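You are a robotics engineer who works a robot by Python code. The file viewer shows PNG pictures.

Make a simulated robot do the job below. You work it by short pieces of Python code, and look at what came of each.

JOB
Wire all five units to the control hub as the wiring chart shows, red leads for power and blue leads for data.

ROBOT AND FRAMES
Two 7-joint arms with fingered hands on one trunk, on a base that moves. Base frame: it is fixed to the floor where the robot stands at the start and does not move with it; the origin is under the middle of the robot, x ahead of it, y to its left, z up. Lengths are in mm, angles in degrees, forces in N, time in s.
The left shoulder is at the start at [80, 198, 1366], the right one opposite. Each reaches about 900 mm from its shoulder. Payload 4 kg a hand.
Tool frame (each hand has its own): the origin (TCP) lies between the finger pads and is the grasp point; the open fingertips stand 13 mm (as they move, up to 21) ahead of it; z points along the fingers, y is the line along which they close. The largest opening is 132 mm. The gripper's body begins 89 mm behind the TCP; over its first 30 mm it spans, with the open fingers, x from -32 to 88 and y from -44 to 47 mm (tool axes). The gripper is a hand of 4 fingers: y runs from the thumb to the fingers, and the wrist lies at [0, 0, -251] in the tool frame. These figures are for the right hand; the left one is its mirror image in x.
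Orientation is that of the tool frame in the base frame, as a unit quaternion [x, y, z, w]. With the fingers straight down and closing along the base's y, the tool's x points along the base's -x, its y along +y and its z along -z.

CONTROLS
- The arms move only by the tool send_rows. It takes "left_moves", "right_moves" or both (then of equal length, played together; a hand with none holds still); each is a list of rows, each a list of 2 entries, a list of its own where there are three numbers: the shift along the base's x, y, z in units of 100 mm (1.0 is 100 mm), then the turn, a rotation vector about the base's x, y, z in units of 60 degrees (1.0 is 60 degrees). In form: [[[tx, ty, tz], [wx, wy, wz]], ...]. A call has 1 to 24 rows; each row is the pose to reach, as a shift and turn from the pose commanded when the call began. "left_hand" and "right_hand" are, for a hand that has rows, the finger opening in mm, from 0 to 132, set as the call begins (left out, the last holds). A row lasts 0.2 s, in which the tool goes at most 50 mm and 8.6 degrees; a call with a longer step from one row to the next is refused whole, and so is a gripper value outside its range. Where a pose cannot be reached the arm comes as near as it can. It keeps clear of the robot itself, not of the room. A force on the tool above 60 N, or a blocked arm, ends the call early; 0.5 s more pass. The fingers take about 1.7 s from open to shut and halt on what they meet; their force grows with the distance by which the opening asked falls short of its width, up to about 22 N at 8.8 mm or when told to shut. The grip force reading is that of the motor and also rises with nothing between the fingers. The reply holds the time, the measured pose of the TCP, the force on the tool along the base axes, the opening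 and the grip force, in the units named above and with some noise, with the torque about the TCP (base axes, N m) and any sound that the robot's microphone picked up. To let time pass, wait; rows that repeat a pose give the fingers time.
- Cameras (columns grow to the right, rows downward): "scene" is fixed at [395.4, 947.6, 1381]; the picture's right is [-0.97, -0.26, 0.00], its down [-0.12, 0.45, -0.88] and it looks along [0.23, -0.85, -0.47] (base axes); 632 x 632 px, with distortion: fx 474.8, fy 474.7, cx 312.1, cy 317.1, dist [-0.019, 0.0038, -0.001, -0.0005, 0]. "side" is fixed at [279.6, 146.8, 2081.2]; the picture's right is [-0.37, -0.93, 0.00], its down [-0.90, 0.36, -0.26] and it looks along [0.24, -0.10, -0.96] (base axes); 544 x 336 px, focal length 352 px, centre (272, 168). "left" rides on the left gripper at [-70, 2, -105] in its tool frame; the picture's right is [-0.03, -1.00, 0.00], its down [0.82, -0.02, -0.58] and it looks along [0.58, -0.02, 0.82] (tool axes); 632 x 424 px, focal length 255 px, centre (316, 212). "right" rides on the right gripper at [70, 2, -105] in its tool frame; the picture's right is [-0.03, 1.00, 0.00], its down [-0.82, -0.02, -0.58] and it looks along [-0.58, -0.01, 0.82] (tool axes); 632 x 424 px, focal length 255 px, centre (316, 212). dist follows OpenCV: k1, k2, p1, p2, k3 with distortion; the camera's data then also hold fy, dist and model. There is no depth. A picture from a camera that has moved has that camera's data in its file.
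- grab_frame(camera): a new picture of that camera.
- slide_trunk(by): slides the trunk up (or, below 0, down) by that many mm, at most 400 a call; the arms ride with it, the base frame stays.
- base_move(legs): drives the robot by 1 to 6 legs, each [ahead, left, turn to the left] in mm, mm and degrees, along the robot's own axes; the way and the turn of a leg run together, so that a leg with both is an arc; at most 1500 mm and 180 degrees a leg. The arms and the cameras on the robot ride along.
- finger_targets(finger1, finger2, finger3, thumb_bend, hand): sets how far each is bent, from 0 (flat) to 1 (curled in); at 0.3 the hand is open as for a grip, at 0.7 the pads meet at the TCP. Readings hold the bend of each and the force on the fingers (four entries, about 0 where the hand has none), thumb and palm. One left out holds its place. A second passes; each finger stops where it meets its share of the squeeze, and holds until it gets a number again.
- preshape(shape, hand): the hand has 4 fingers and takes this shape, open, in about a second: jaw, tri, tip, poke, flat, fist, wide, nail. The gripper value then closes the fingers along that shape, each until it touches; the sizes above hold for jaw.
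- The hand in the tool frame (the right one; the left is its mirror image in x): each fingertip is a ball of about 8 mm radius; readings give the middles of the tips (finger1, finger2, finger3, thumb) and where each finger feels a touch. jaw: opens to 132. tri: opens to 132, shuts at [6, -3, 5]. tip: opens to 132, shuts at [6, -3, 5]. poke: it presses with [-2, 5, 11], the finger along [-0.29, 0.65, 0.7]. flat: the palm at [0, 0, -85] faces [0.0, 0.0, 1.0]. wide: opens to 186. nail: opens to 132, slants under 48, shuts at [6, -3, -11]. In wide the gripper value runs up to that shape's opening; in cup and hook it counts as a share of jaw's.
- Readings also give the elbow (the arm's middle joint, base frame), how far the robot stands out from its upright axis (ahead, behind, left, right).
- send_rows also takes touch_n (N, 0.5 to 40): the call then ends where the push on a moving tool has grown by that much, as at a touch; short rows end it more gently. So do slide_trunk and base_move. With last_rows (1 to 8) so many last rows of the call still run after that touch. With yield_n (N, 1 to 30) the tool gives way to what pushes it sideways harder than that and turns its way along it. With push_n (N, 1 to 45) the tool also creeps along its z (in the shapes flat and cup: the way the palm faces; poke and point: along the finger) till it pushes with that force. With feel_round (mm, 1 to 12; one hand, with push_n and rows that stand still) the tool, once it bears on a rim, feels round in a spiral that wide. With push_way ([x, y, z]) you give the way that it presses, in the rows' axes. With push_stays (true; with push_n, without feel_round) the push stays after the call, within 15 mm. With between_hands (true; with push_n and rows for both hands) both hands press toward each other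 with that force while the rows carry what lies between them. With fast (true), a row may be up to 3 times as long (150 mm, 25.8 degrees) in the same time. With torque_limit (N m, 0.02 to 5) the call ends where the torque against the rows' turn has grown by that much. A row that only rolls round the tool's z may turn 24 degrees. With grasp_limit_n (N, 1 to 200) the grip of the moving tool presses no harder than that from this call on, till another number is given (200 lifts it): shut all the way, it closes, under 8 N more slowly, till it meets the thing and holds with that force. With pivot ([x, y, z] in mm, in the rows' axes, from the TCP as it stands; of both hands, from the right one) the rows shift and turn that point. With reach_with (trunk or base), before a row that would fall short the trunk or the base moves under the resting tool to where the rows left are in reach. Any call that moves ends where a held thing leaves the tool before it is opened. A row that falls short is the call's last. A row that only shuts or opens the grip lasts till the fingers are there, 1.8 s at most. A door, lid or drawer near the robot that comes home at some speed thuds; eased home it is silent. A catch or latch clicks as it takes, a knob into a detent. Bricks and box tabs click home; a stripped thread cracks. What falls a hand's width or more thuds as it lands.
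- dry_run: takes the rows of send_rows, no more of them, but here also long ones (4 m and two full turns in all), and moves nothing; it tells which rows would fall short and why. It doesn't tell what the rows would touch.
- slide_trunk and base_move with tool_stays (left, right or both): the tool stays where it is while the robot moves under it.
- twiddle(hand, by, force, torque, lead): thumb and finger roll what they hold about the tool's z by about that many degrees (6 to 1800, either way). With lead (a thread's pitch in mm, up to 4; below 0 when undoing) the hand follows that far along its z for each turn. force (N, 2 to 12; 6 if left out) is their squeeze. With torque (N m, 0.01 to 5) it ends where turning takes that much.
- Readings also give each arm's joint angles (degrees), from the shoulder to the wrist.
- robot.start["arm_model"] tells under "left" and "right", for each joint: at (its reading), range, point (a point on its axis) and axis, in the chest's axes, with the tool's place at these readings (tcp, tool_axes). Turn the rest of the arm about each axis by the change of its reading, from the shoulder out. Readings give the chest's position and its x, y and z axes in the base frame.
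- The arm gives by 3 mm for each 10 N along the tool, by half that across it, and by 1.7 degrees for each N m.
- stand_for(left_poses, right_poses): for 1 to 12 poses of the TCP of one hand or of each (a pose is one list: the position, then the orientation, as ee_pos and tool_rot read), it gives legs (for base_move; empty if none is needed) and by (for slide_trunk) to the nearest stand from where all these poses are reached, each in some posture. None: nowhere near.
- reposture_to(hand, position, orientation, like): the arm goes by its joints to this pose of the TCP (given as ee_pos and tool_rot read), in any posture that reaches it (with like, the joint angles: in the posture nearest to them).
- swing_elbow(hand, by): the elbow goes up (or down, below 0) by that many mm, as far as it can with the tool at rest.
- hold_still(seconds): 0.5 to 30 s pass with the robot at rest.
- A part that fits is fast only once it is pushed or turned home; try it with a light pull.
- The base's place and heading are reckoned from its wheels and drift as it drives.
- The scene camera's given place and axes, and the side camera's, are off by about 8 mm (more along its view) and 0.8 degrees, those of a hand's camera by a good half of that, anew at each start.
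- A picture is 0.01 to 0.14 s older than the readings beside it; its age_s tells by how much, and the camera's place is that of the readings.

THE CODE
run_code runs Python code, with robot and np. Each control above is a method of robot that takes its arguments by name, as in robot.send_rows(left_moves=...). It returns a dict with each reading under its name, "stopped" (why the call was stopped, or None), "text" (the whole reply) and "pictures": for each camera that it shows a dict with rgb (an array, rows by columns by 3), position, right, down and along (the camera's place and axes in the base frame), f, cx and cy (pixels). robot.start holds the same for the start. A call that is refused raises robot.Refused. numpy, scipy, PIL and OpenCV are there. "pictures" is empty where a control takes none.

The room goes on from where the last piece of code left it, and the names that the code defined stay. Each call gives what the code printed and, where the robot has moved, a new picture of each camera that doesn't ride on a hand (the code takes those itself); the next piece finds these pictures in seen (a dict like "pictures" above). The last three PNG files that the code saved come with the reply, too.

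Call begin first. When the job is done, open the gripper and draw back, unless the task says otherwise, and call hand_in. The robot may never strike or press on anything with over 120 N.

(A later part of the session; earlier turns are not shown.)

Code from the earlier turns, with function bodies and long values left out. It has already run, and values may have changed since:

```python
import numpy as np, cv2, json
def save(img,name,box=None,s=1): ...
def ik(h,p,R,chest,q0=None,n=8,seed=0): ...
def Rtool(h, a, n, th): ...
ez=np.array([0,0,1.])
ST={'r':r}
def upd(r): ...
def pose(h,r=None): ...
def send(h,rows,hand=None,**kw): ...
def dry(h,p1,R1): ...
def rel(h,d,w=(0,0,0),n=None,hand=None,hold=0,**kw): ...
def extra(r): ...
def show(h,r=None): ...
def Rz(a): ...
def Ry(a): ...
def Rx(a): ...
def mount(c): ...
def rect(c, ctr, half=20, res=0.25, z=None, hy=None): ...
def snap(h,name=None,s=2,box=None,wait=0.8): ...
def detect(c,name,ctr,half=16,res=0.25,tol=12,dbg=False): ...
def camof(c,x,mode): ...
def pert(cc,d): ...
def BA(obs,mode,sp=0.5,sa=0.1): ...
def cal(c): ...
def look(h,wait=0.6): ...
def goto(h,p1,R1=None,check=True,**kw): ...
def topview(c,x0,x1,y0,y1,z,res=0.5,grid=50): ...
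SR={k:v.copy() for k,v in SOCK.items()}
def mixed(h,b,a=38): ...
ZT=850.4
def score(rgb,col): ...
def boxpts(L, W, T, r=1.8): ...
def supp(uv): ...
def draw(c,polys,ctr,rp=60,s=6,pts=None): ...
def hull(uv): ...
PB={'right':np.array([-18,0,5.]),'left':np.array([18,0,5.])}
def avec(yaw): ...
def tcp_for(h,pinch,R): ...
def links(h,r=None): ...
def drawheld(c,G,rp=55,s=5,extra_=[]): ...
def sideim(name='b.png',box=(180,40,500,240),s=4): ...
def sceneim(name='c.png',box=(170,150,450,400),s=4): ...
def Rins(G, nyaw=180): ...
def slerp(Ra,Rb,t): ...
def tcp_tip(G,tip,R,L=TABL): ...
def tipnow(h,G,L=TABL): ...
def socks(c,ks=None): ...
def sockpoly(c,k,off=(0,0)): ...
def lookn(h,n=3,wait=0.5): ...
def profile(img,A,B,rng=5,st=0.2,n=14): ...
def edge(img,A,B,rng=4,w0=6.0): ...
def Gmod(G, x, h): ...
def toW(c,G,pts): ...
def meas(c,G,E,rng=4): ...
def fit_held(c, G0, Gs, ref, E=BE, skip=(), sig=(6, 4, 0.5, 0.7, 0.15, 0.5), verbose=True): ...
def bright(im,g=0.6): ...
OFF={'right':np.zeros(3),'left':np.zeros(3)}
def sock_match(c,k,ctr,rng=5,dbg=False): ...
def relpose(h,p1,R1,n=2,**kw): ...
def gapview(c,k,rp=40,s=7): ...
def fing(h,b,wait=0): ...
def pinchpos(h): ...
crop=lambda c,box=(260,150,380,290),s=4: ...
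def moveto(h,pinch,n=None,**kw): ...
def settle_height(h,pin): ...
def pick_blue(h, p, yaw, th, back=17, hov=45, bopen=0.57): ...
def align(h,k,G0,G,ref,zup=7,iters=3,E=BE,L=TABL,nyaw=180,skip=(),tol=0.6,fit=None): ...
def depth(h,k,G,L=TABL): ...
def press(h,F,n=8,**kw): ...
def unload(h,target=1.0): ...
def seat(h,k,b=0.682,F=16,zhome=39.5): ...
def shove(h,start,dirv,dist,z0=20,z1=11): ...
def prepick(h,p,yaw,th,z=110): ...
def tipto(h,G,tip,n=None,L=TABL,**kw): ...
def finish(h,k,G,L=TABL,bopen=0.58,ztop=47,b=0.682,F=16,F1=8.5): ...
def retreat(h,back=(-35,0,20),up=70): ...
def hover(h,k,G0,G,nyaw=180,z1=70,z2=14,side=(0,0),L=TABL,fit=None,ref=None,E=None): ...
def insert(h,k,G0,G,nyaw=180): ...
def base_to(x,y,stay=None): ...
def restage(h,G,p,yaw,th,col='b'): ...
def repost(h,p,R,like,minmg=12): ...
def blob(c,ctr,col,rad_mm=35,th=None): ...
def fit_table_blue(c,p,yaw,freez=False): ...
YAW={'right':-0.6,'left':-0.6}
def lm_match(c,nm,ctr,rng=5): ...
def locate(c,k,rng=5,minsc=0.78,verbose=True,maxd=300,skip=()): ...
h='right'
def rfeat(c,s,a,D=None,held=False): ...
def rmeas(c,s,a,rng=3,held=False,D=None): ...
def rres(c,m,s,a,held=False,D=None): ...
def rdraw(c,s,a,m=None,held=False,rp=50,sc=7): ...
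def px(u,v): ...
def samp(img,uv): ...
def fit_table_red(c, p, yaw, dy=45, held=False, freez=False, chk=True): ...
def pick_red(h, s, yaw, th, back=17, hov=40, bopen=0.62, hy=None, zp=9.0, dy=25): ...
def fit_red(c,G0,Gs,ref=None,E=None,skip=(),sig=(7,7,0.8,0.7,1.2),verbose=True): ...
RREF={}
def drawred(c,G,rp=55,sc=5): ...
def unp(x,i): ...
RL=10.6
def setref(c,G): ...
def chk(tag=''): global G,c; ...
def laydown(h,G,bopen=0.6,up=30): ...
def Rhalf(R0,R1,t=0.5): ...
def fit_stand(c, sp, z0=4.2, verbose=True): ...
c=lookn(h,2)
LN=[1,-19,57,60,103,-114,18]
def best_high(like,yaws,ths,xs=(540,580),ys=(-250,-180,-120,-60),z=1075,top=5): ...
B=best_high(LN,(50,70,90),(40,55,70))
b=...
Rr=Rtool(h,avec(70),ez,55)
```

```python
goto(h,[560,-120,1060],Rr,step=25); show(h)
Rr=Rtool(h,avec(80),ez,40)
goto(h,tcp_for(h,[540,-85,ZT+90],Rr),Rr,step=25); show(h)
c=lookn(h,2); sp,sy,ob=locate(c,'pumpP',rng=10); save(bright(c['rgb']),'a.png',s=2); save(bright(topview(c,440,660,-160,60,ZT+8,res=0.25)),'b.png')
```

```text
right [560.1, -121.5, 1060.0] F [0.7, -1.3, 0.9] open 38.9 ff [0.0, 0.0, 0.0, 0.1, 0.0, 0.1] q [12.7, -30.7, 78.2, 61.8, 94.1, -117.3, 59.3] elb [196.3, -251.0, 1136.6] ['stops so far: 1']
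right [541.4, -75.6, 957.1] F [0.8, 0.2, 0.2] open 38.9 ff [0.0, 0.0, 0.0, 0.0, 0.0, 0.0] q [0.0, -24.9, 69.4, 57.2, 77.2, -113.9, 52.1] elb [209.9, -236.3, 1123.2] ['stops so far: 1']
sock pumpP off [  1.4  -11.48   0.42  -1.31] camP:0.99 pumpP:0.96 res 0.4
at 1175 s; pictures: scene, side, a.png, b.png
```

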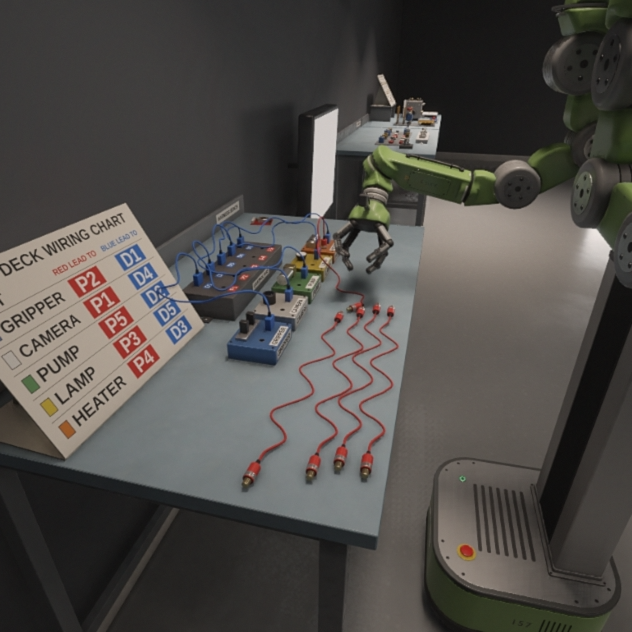

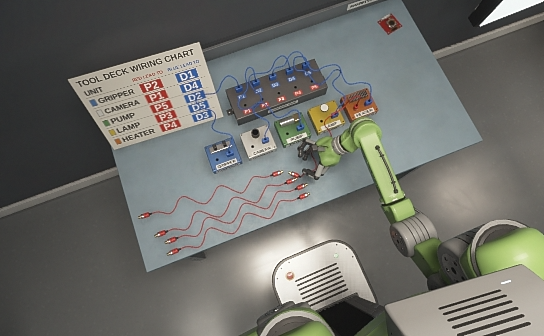

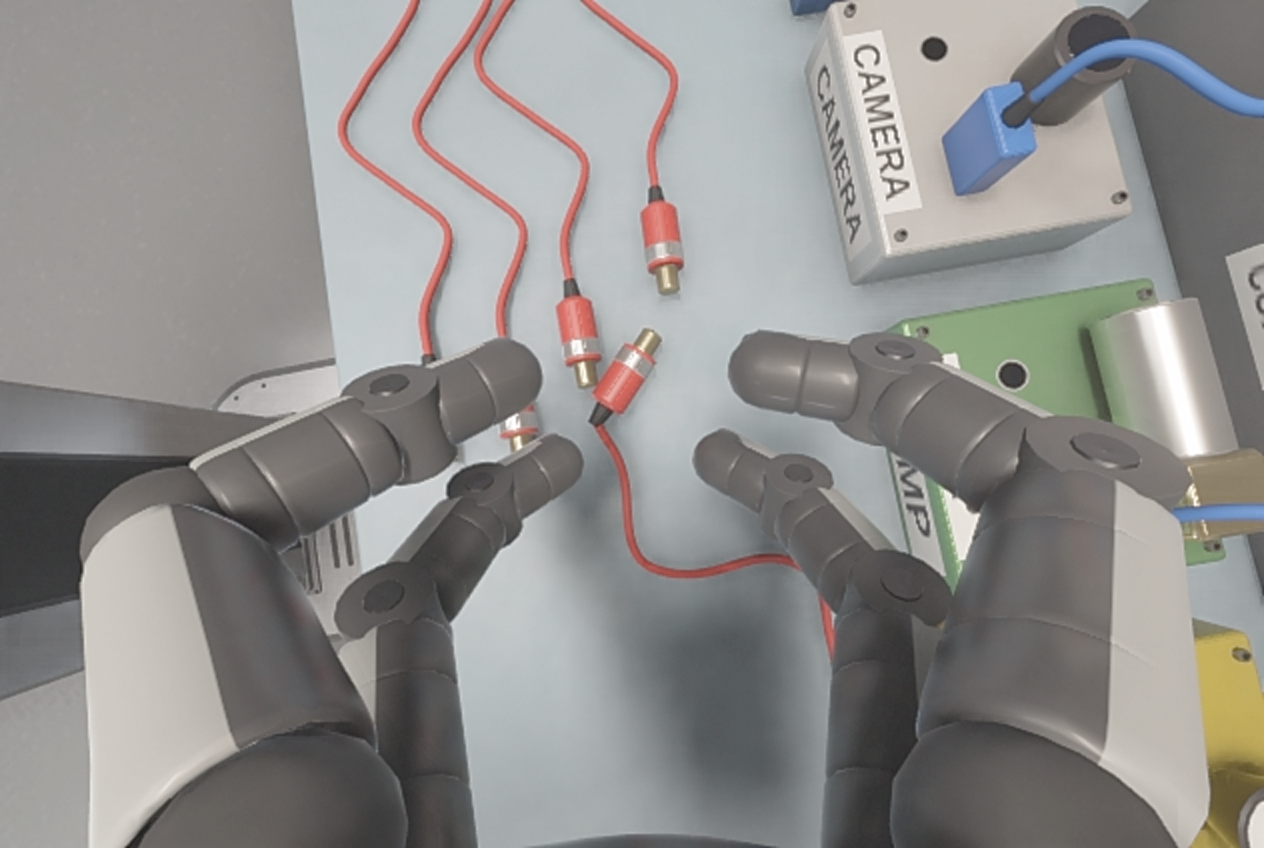

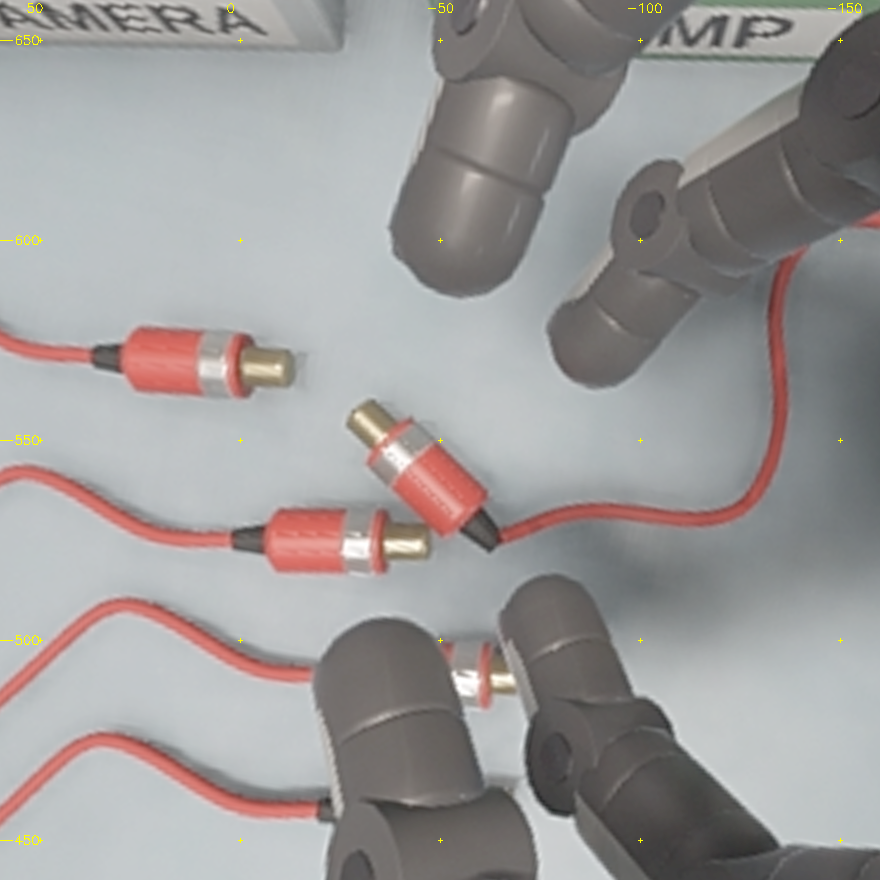

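```python
OFF[h]=sp-SR['pumpP']; YAW[h]=sy
Rr=Rtool(h,avec(88),ez,30)
goto(h,tcp_for(h,[535,-80,ZT+30],Rr),Rr,step=20)
settle_height(h,np.array([535,-80,ZT+9.3]))
c=lookn(h,1); im0=bright(c['rgb'][100:400,180:460])
r=moveto(h,pinchpos(h)+[48,-22,0],n=8,touch_n=5); c=lookn(h,1); im1=bright(c['rgb'][100:400,180:460]); show(h)
moveto(h,pinchpos(h)+[-4,0,45]); c=lookn(h,1); im2=bright(c['rgb'][100:400,180:460])
save(np.hstack([im0,im1,im2]),'a.png',s=2)
```

```text
pinch height 10.1 ff [0.1, 0.1] off xy [-2.    0.54]
right [582.8, -88.7, 875.5] F [0.0, 0.8, 0.8] open 38.9 ff [0.0, 0.1, 1.8, 0.0, 0.1, 0.1] q [-2.6, -4.8, 53.7, 42.7, 64.8, -108.4, 39.5] elb [271.4, -231.6, 1121.1] ['stops so far: 1']
at 1185 s; pictures: scene, side, a.png
```

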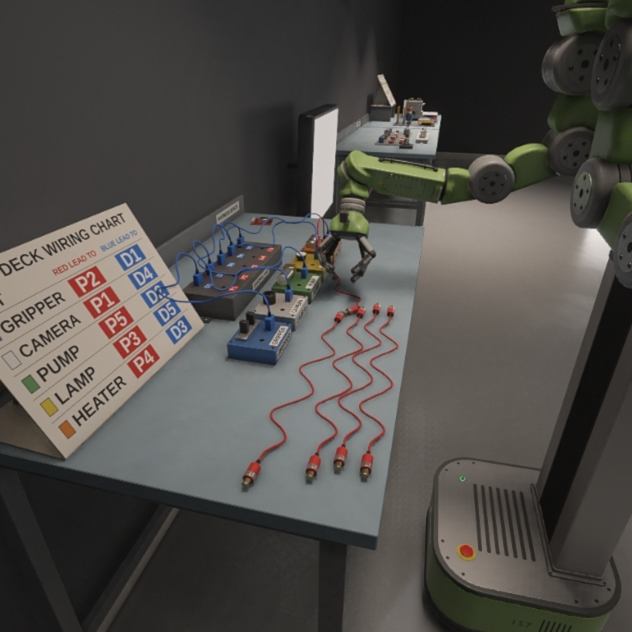

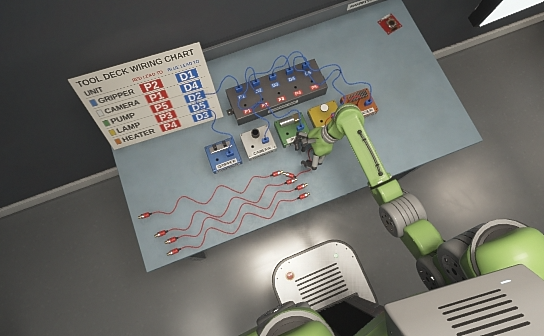

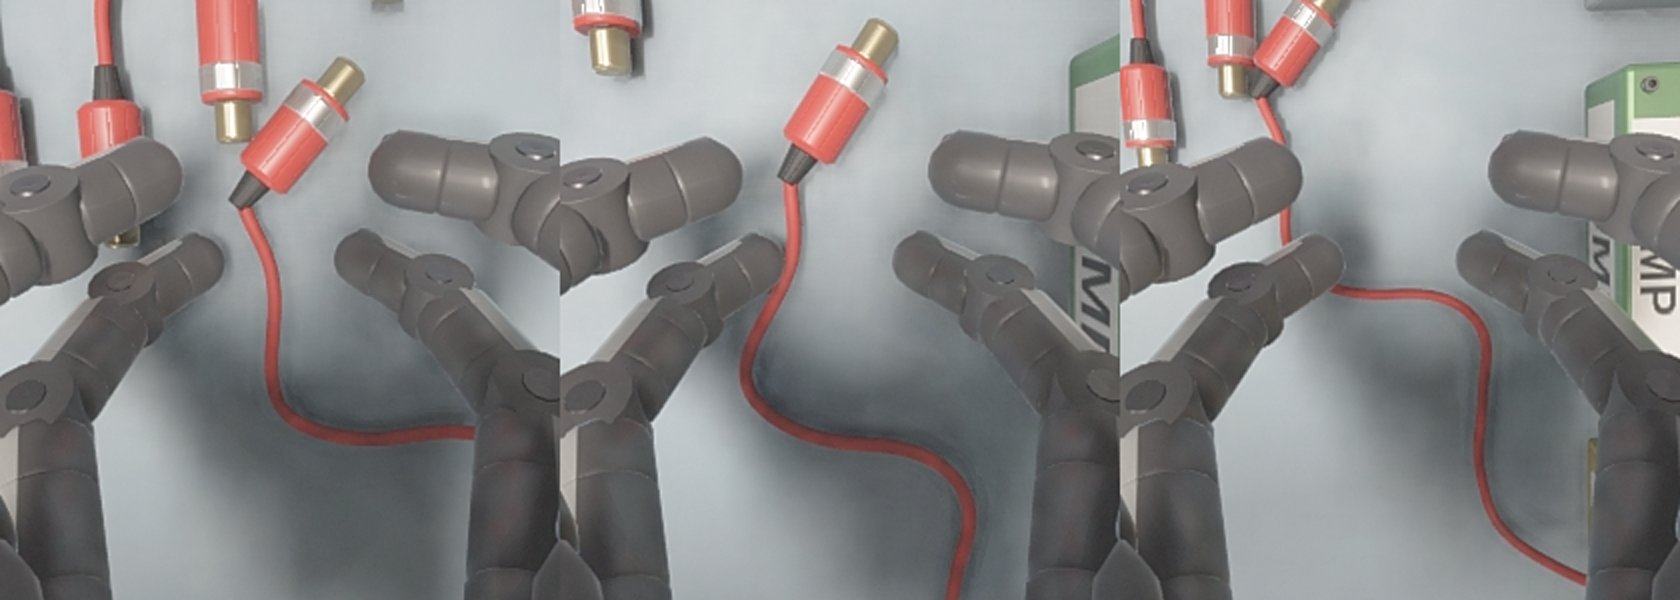

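```python
Rr=Rtool(h,avec(60),ez,25)
goto(h,tcp_for(h,[535,-70,ZT+75],Rr),Rr,step=20); show(h)
c=lookn(h,2); save(bright(topview(c,460,640,-120,60,ZT+8,res=0.2)),'b.png'); save(bright(c['rgb']),'a.png',s=2)
r=ST['r']
for nm in r:
    if 'finger' in nm: print(nm,r[nm])
```

```text
right [542.3, -56.1, 938.8] F [-1.0, -0.7, 1.0] open 38.9 ff [0.0, 0.0, 0.1, 0.0, 0.0, 0.0] q [-14.0, -29.5, 73.2, 60.9, 50.5, -105.2, 78.8] elb [192.6, -219.9, 1123.2] ['stops so far: 1']
left_finger forces [0.0, 0.1, 0.0, 0.0, 0.0, 0.0]
left_fingertips [[-19.0, 28.2, 5.0], [17.9, 28.4, 4.5], [17.6, -27.6, 4.3], [-17.5, -28.1, 4.9]]
right_finger forces [0.0, 0.0, 0.0, 0.0, 0.0, 0.0]
right_fingertips [[17.8, 26.9, -10.9], [-17.7, 23.8, 5.4], [-18.3, -23.0, 5.9], [18.8, -26.6, -10.9]]
at 1187 s; pictures: scene, side, b.png, a.png
```

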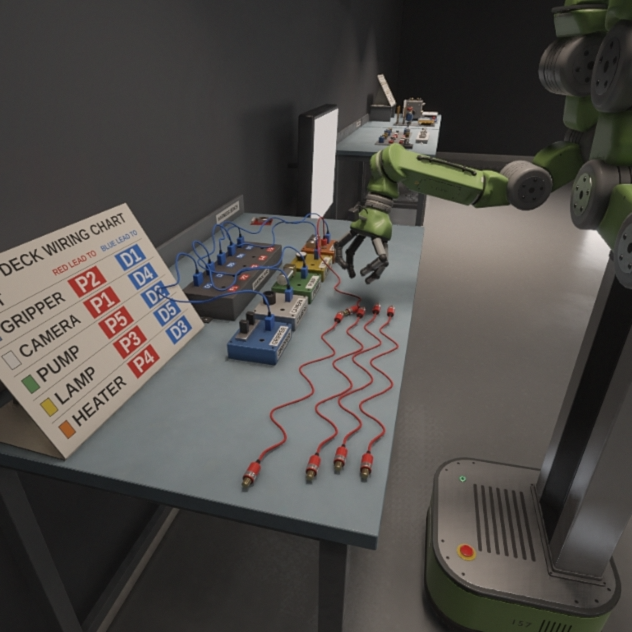

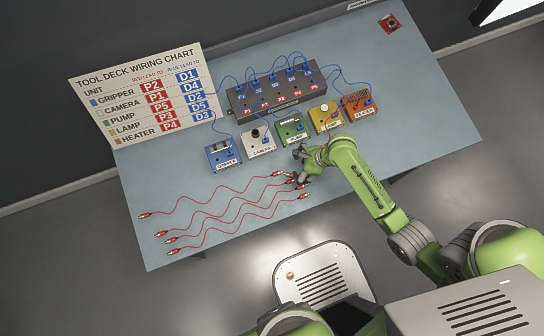

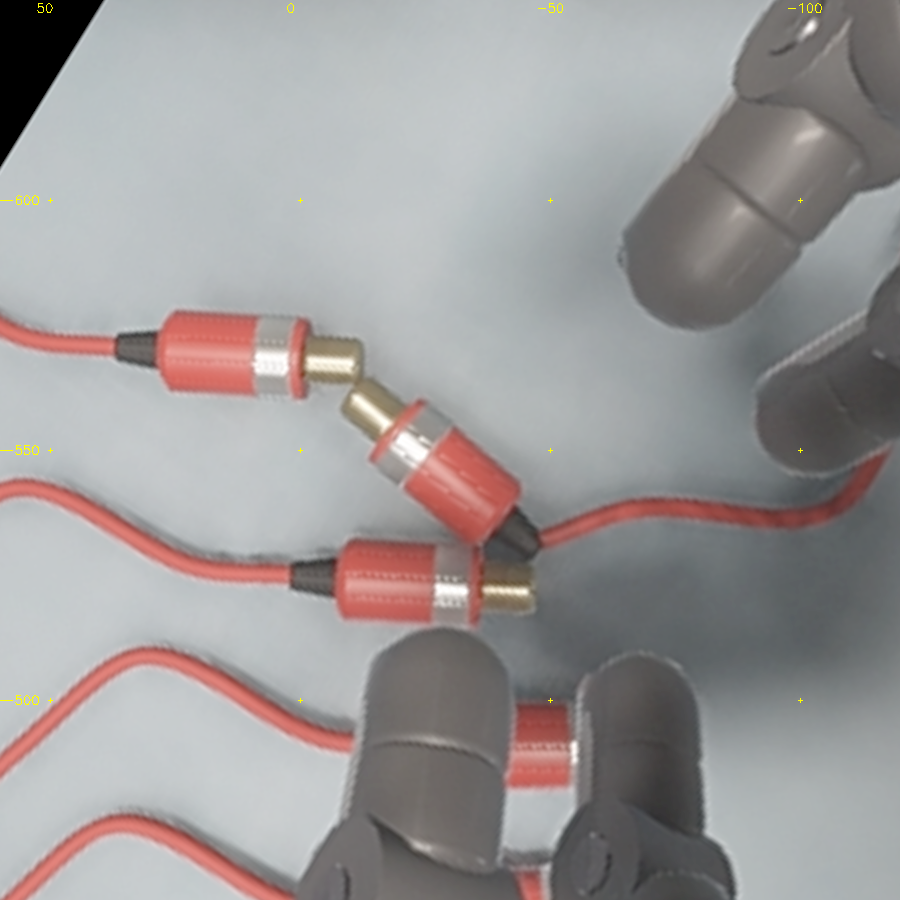

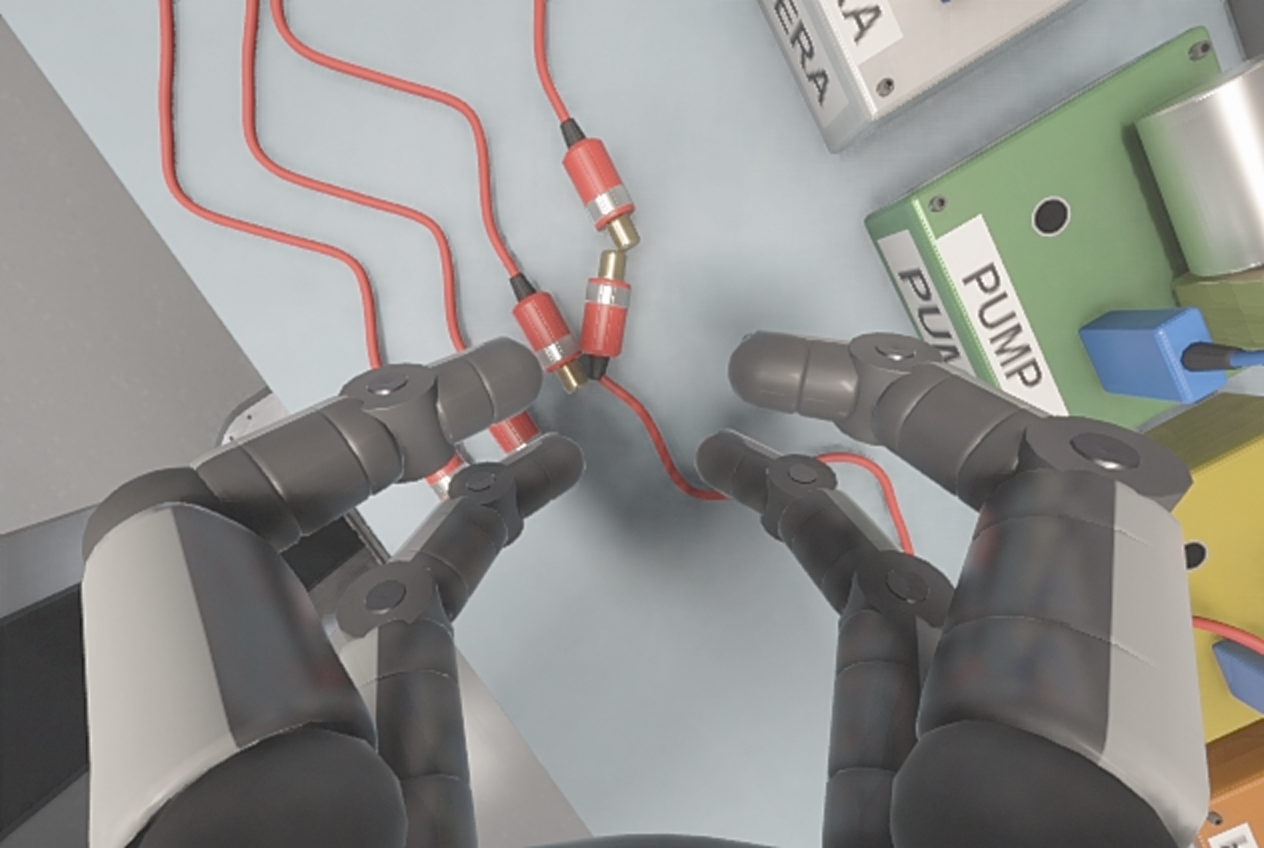

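```python
s,yw,im=fit_table_red(c,(542,-33),50,dy=10,held=True,chk=False)
fing(h,0.625); Rr=Rtool(h,avec(46),ez,25)
P=np.array([543,-3,0])+20.3*avec(46-90)
goto(h,tcp_for(h,P+[0,0,ZT+28],Rr),Rr,step=20)
c=lookn(h,1); im0=bright(c['rgb'][120:330,210:430]); print(pinchpos(h)-P,ST['r'][h+'_fingertips'][1:3])
settle_height(h,P+[0,0,ZT+10]); c=lookn(h,1); im1=bright(c['rgb'][120:330,210:430])
save(np.hstack([im0,im1]),'a.png',s=3); show(h)
```

```text
red [554.46 -18.9  858.4 ] yaw 49.0 med 0.15 bad 2
[ -1.04  -1.13 878.15] [[-18.1, 21.1, 4.7], [-18.3, -20.6, 6.2]]
STOPPED stopped in row 2 (right hand): the force on the tool changed by as much as was asked; the commanded pose now lies on the row's line, as far along as the tool got
STOPPED stopped in row 1 (right hand): the held thing left the tool; the commanded pose is now the measured one
STOPPED stopped in row 1 (right hand): the held thing left the tool; the commanded pose is now the measured one
pinch height 10.9 ff [0.8, 0.6] off xy [0.88 0.45]
right [567.1, -4.8, 872.0] F [0.2, 0.2, -0.5] open 38.9 ff [0.1, 0.1, 0.1, 0.0, 0.0, 0.0] q [-23.0, -20.0, 62.2, 53.0, 35.3, -85.7, 90.3] elb [211.3, -200.7, 1109.4] ['stops so far: 1']
at 1196 s; pictures: scene, side, a.png
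```

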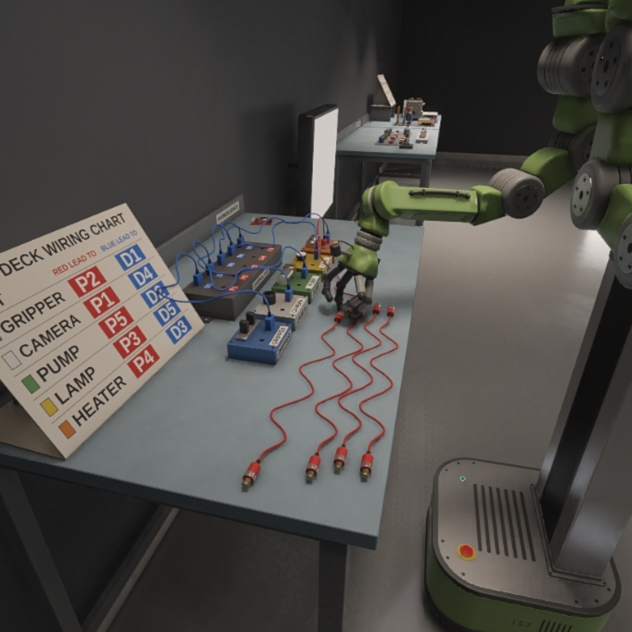

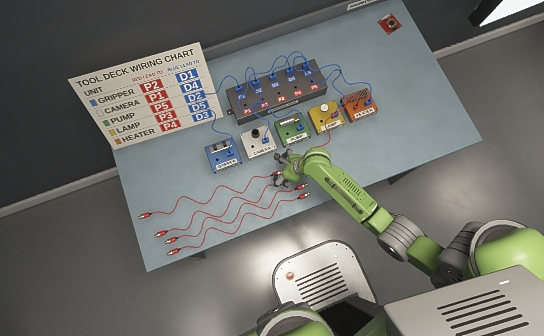

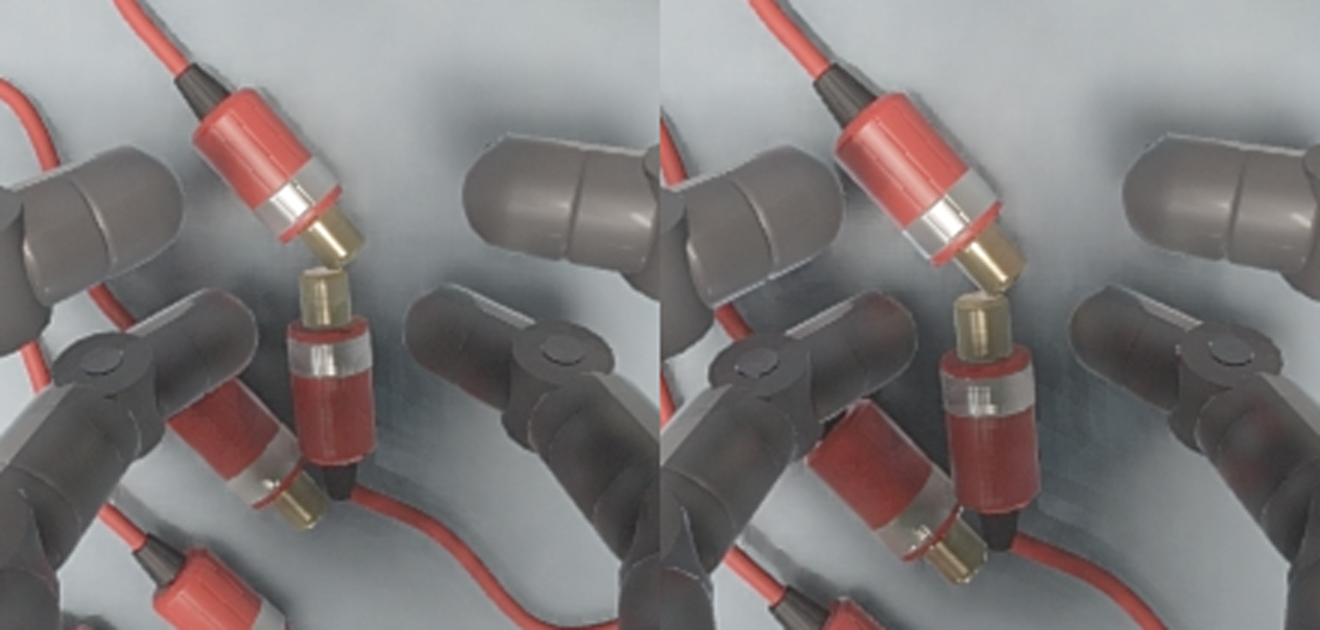

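```python
ims=[]
for d in ([-7,-5,0],[-5,-7,0]):
    moveto(h,pinchpos(h)+d,touch_n=4); c=lookn(h,1); ims.append(bright(c['rgb'][120:330,210:430])); print(pinchpos(h)-[0,0,ZT],ST['r'][h+'_finger forces'])
save(np.hstack(ims),'a.png',s=3)
```

```text
[549.64 -20.31   9.45] [0.1, 0.3, 1.0, 0.0, 0.0, 0.0]
[545.83 -28.34  10.79] [0.0, 1.6, 2.1, 0.0, 0.1, 0.0]
at 1199 s; pictures: scene, side, a.png
```

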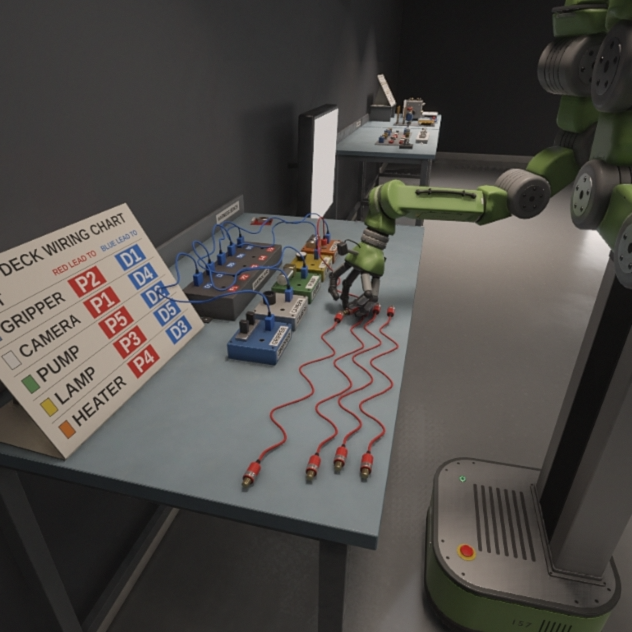

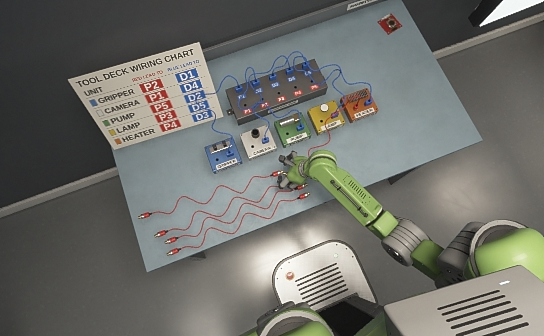

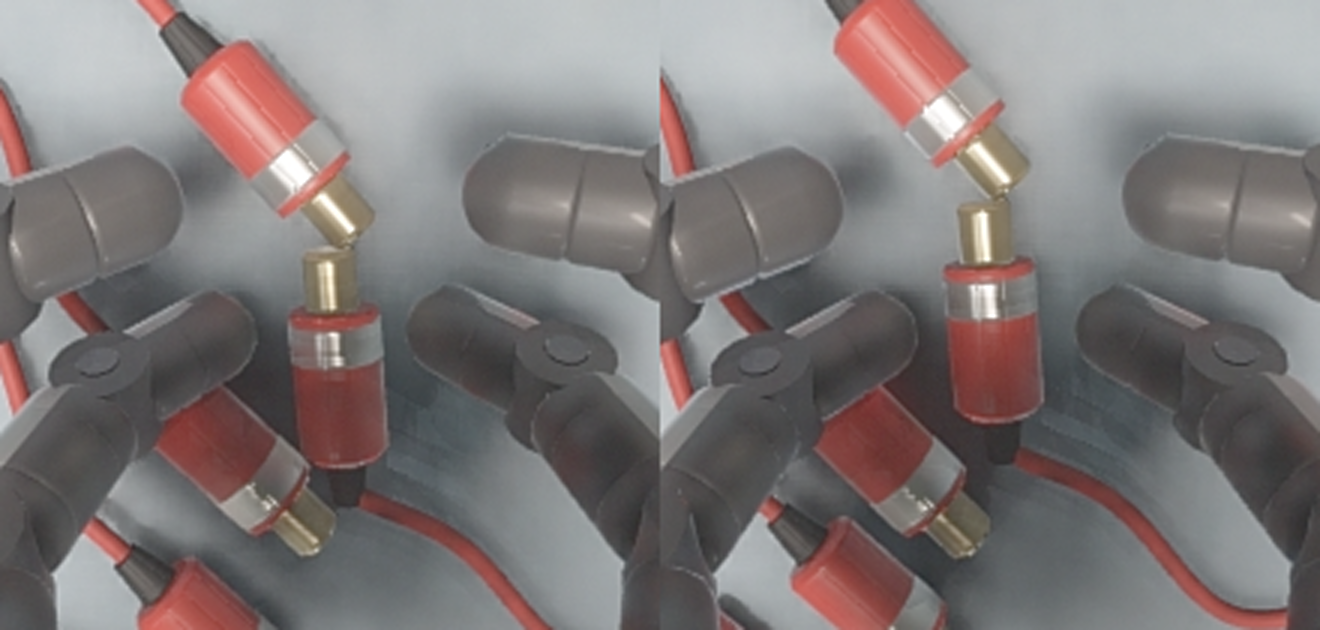

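```python
rel(h,[0,0,1.0],n=1)
for b in (0.655,0.67,0.68,0.69):
    r=fing(h,b); print(b,r[h+'_finger forces'][1:3],r[h+'_fingertips'][1:3],pinchpos(h)[2]-ZT)
    if min(r[h+'_finger forces'][1:3])>3: break
c=lookn(h,2); s,yw,im0=fit_table_red(c,pinchpos(h)-4*avec(48),48,dy=10,held=True,chk=False); p_,R_=pose(h); G0=(R_.T@(s-p_),R_.T@Rz(yw)); G=G0; setref(c,G0); print(G0[1].T@(PB[h]-G0[0]))
ims=[bright(c['rgb'][120:330,210:430])]
moveto(h,pinchpos(h)+[4,-6,3]); chk()
Rr=Rtool(h,avec(70),ez,25)
goto(h,tcp_for(h,[556,-62,ZT+14],Rr),Rr,step=8,astep=4); chk(); ims.append(bright(c['rgb'][120:330,210:430]))
save(np.hstack(ims),'a.png',s=3)
```

```text
STOPPED stopped in row 1 (right hand): the held thing left the tool; the commanded pose is now the measured one
0.655 [0.1, 0.1] [[-18.5, 15.6, 5.0], [-18.0, -16.0, 5.1]] 10.385582779394781
0.67 [5.6, 5.5] [[-18.6, 14.1, 5.9], [-18.2, -13.8, 6.0]] 10.385582779394781
red [553.93 -18.49 858.4 ] yaw 46.8 med 0.2 bad 1
ref {'tip': 0.0, 'sh': -0.6, 'g2l': -0.2, 'g1l': 0.6, 'rearl': 0.1, 'g2r': 0.0, 'g1r': -0.2}
[-13.97   0.02   2.49]
held: pitch,yaw,ax,lat,nrm [-15.9   -0.07  -1.4    0.    -0.39] res [-0.1 -0.1 -0.1  0.1  0.6  0.   0.3 -0.1  0.   0.   0.1 -0.   0.1 -0. ]
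     [550. -34. 865.] [[-18.6, 14.1, 5.9], [-18.2, -13.8, 6.0]] [5.4, 5.5] [0.37, -0.21, -0.11]
held: pitch,yaw,ax,lat,nrm [-14.8    0.19  -1.27  -0.15  -0.58] res [ 0.6 -0.   1.4 -0.1  0.5 -0.2  0.2 -0.   0.2  0.   0.1  0.2  0.2  0.1]
     [555. -62. 865.] [[-18.6, 14.1, 5.9], [-18.2, -13.8, 6.0]] [5.5, 5.5] [0.15, 0.19, -0.55]
at 1206 s; pictures: scene, side, a.png
```

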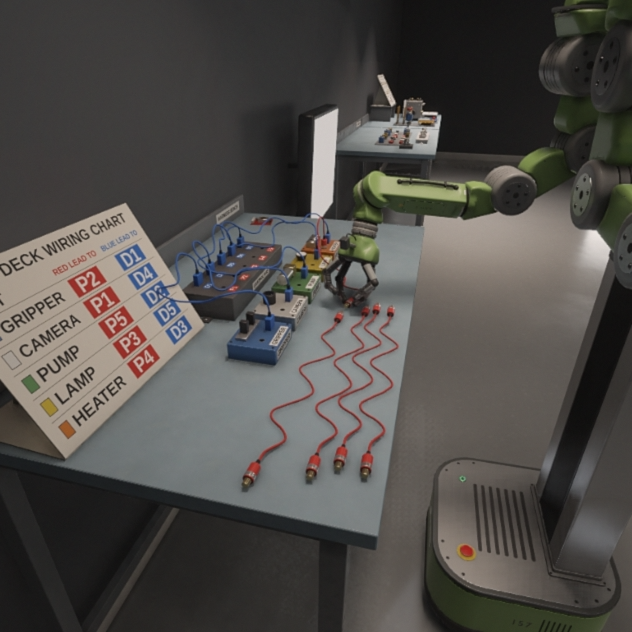

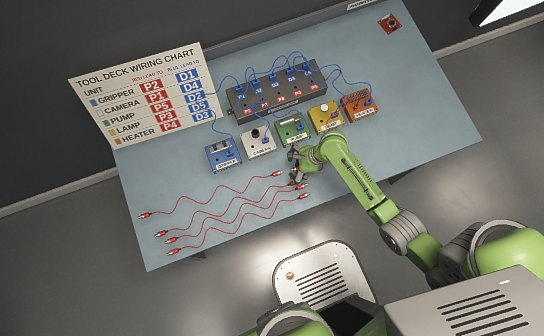

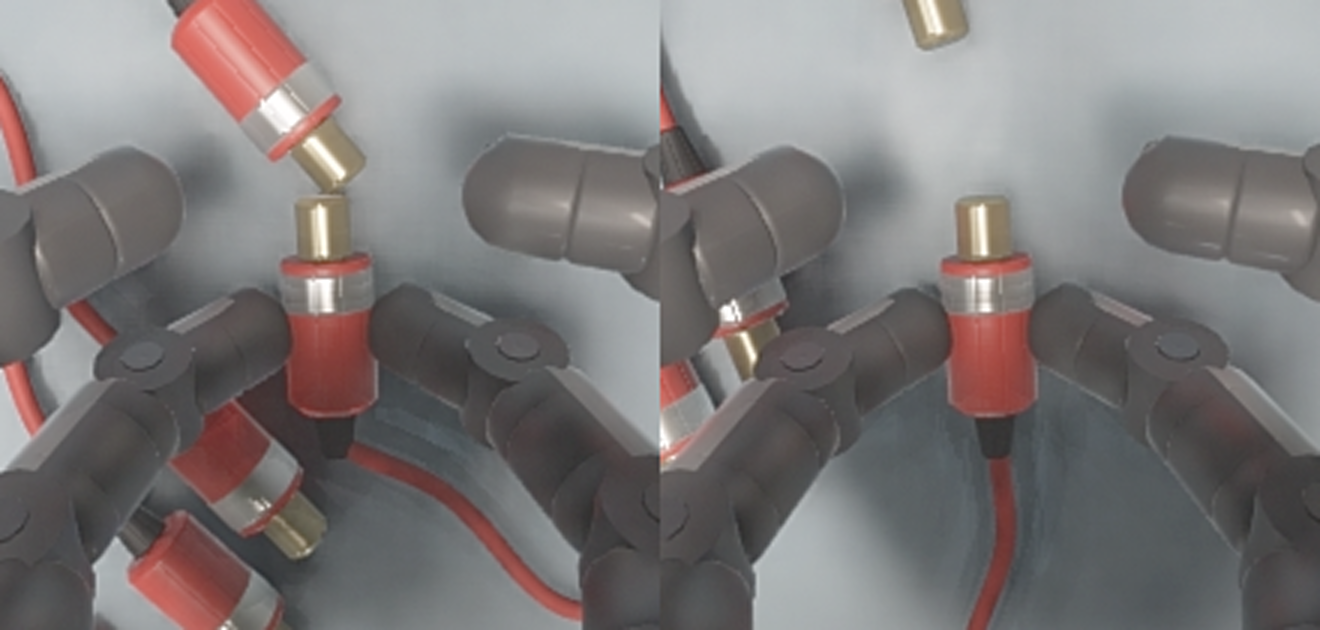

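```python
Rr=Rtool(h,avec(75),ez,35)
goto(h,tcp_for(h,[556,-80,ZT+14],Rr),Rr,step=8,astep=4)
moveto(h,np.r_[pinchpos(h)[:2],ZT+10.5],touch_n=2); ims=[]
for b in (0.65,0.62):
    r=fing(h,b,0.5); c=lookn(h,2); ims.append(bright(c['rgb'][120:330,210:430])); print(r[h+'_finger forces'][1:3],pinchpos(h)[2]-ZT)
    s,yw,im0=fit_table_red(c,pinchpos(h)-4*avec(75),75,dy=20,held=True,chk=False)
save(np.hstack(ims),'a.png',s=3)
```

```text
STOPPED stopped in row 2 (right hand): the force on the tool changed by as much as was asked; the commanded pose now lies on the row's line, as far along as the tool got
[0.2, 0.1] 11.24897070419604
red [562.19 -66.82 858.4 ] yaw 71.0 med 0.22 bad 4
[0.0, 0.4] 11.148970704196017
red [562.53 -67.12 858.4 ] yaw 69.0 med 0.22 bad 4
at 1214 s; pictures: scene, side, a.png
```

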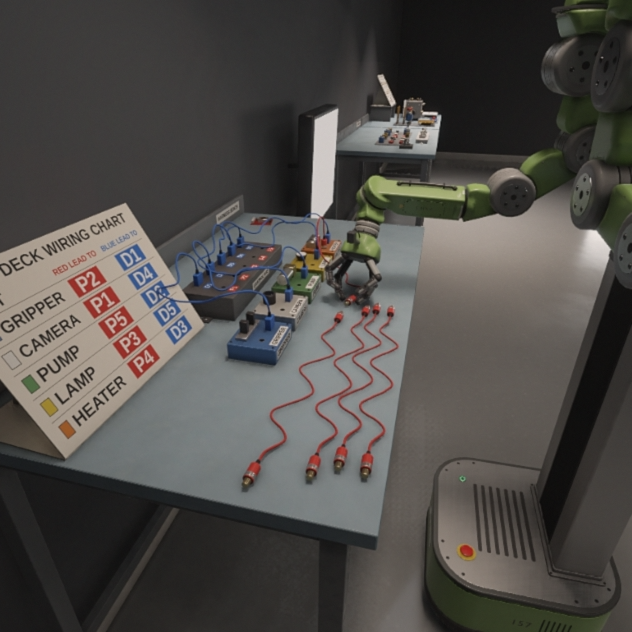

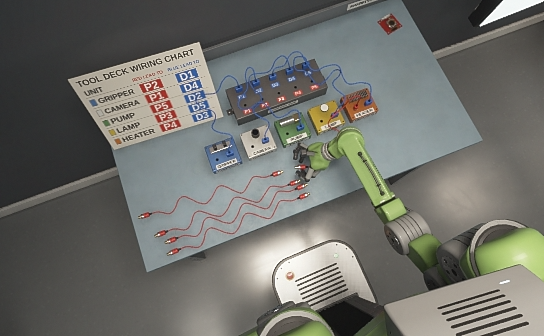

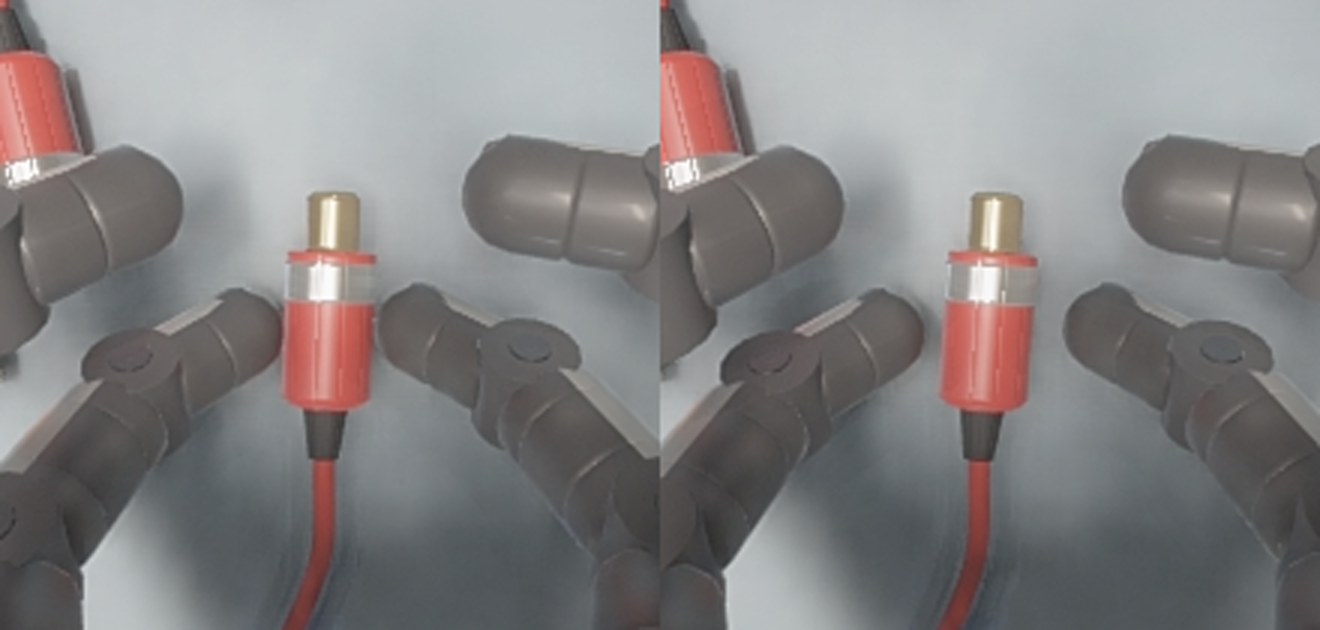

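```python
moveto(h,pinchpos(h)+[0,0,25])
G0,c0,im=pick_red(h,s,yw,66,back=18,zp=8.8,dy=15,hov=28)
setref(c0,G0); G=fit_red(c0,G0,G0)
save(bright(im),'b.png'); show(h); save(bright(c0['rgb']),'a.png',s=2)
```

```text
red [561.69 -68.71 858.4 ] yaw 69.6 med 0.1 bad 2
red [562.44 -67.42 858.4 ] yaw 69.7 med 0.15 bad 0
pinch height 8.9 ff [0.1, 0.1] off xy [-0.41 -0.16]
red [561.78 -66.57 858.4 ] yaw 69.6 med 0.18 bad 0
grip [6.7, 6.8] [[-17.6, 14.0, 4.0], [-17.6, -13.9, 4.9]] [0.03, 0.5, -0.04]
red [561.97 -67.45 858.4 ] yaw 70.3 med 0.13 bad 3
pinch in plug frame [-18.38   0.19   1.53]
ref {'tip': 0.8, 'sh': -0.7, 'g2l': -0.0, 'g1l': 0.2, 'rearl': 0.1, 'g2r': 0.0, 'g1r': -0.4, 'rearr': -0.4}
held: pitch,yaw,ax,lat,nrm [-0.07  0.01 -0.07 -0.    0.13] res [ 0.  -0.1 -2.  -0.   0.1  0.1  0.   0.   0.   0.   0.  -0.  -0.  -0. ]
right [556.6, -81.7, 877.8] F [-0.5, -0.8, -0.1] open 39.0 ff [0.0, 6.7, 6.8, 0.0, 0.1, 0.0] q [10.3, -19.7, 48.2, 49.6, 94.7, -90.8, 19.6] elb [189.9, -243.9, 1077.9] ['stops so far: 1']
at 1223 s; pictures: scene, side, b.png, a.png
```

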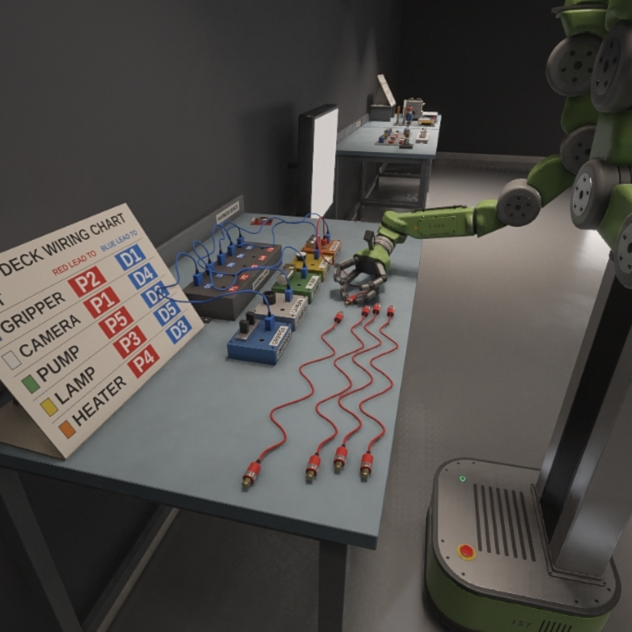

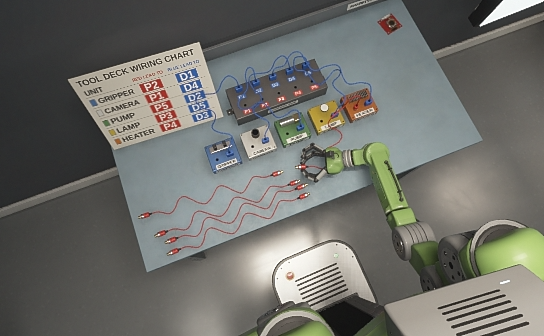

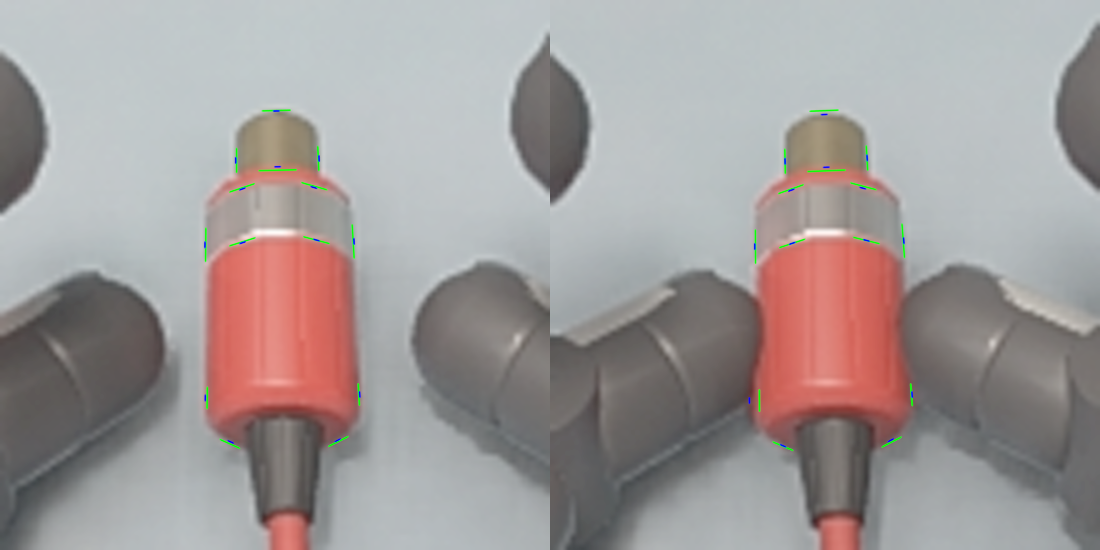

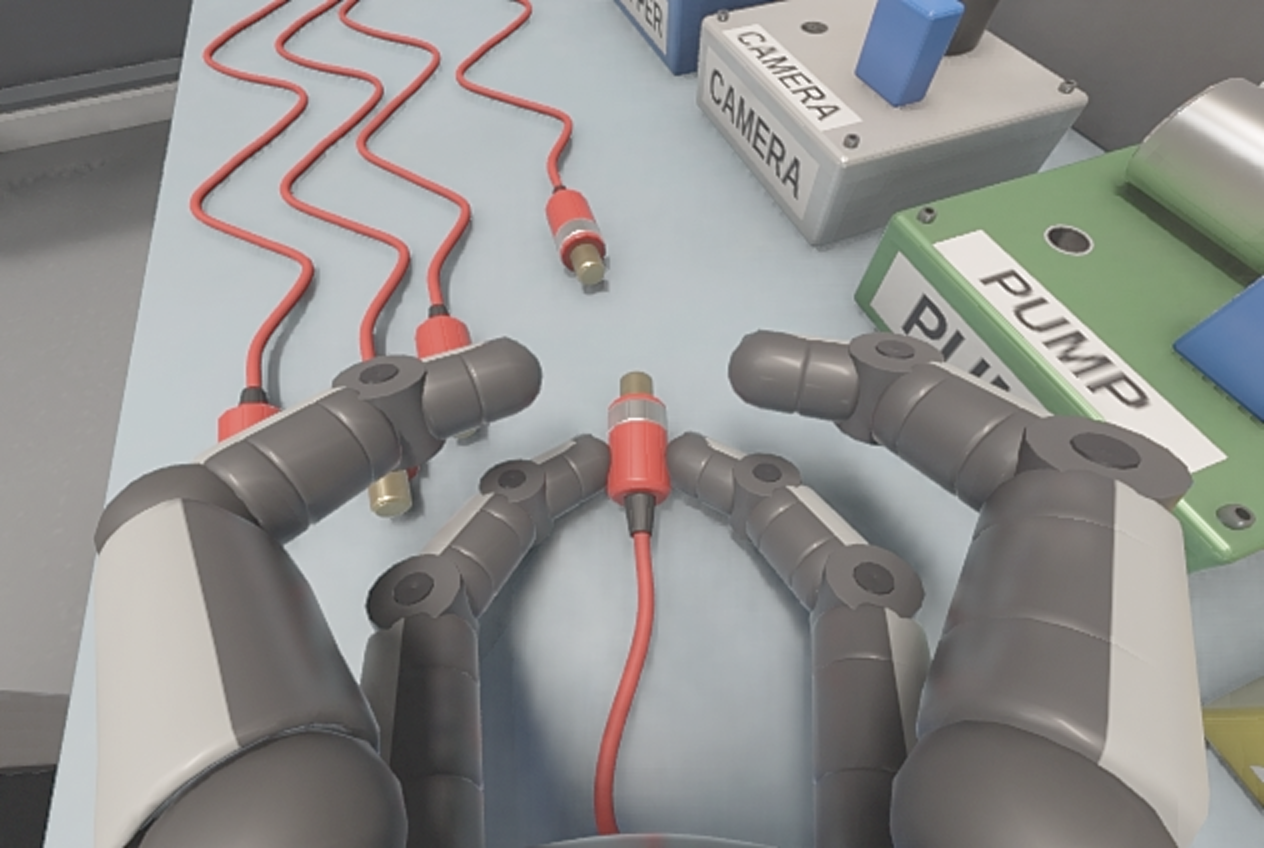

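```python
RREF.clear(); G=fit_red(c0,G0,G0)
ch=np.array(ST['r']['chest position']); q0=np.array(ST['r'][h+'_joint angles'])
for ny in (180,165):
    Ri=Rins(G,ny)
    for bx,by in((215,-35),(215,-100),(215,30),(170,-35)):
        print(ny,bx,by,ik(h,tcp_tip(G,SR['P4']+OFF[h],Ri,RL),Ri,ch+[bx-55,by+35,0],q0=np.array([-12,-26,74,72,65,-155,-13.]),n=1)[0], ik(h,tcp_tip(G,SR['P4']+OFF[h]+[-100,0,110],Ri,RL),Ri,ch+[bx-55,by+35,0],q0=np.array([-12,-26,74,72,65,-155,-13.]),n=1)[0][1:])
```

```text
held: pitch,yaw,ax,lat,nrm [-1.63 -0.05  0.19  0.01 -0.25] res [ 0.1 -0.2 -2.  -0.1  0.2  0.2  0.  -1.   0.1  0.1  0.  -0.  -0.2 -0.3]
180 215 -35 (np.float64(0.0), 31, array([ -8., -11.,  64.,  51.,  28., -98., -52.])) (20, array([ -10.,  -30.,   75.,   81.,   44., -131.,  -34.]))
180 215 -100 (np.float64(0.0), 31, array([-16.,  -8.,  64.,  47.,  24., -97., -44.])) (20, array([ -21.,  -26.,   75.,   76.,   40., -130.,  -25.]))
180 215 30 (np.float64(0.0), 31, array([  1., -12.,  64.,  52.,  31., -98., -61.])) (20, array([   1.,  -31.,   75.,   82.,   49., -131.,  -43.]))
180 170 -35 (np.float64(0.0), 36, array([ -7.,   1.,  59.,  41.,  26., -94., -55.])) (21, array([  -9.,  -20.,   74.,   70.,   42., -127.,  -37.]))
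165 215 -35 (np.float64(0.0), 30, array([-12., -10.,  65.,  48.,  21., -99., -33.])) (19, array([ -15.,  -28.,   76.,   78.,   38., -133.,  -16.]))
165 215 -100 (np.float64(0.0), 31, array([-20.,  -5.,  64.,  43.,  18., -99., -25.])) (19, array([ -25.,  -24.,   76.,   71.,   35., -133.,   -7.]))
165 215 30 (np.float64(0.0), 31, array([ -3., -11.,  64.,  51.,  24., -99., -42.])) (20, array([  -4.,  -30.,   75.,   81.,   41., -132.,  -26.]))
165 170 -35 (np.float64(0.0), 37, array([-11.,   3.,  58.,  40.,  20., -96., -36.])) (20, array([ -13.,  -18.,   75.,   67.,   36., -128.,  -20.]))
at 1223 s; pictures: none, as the robot has not moved
```

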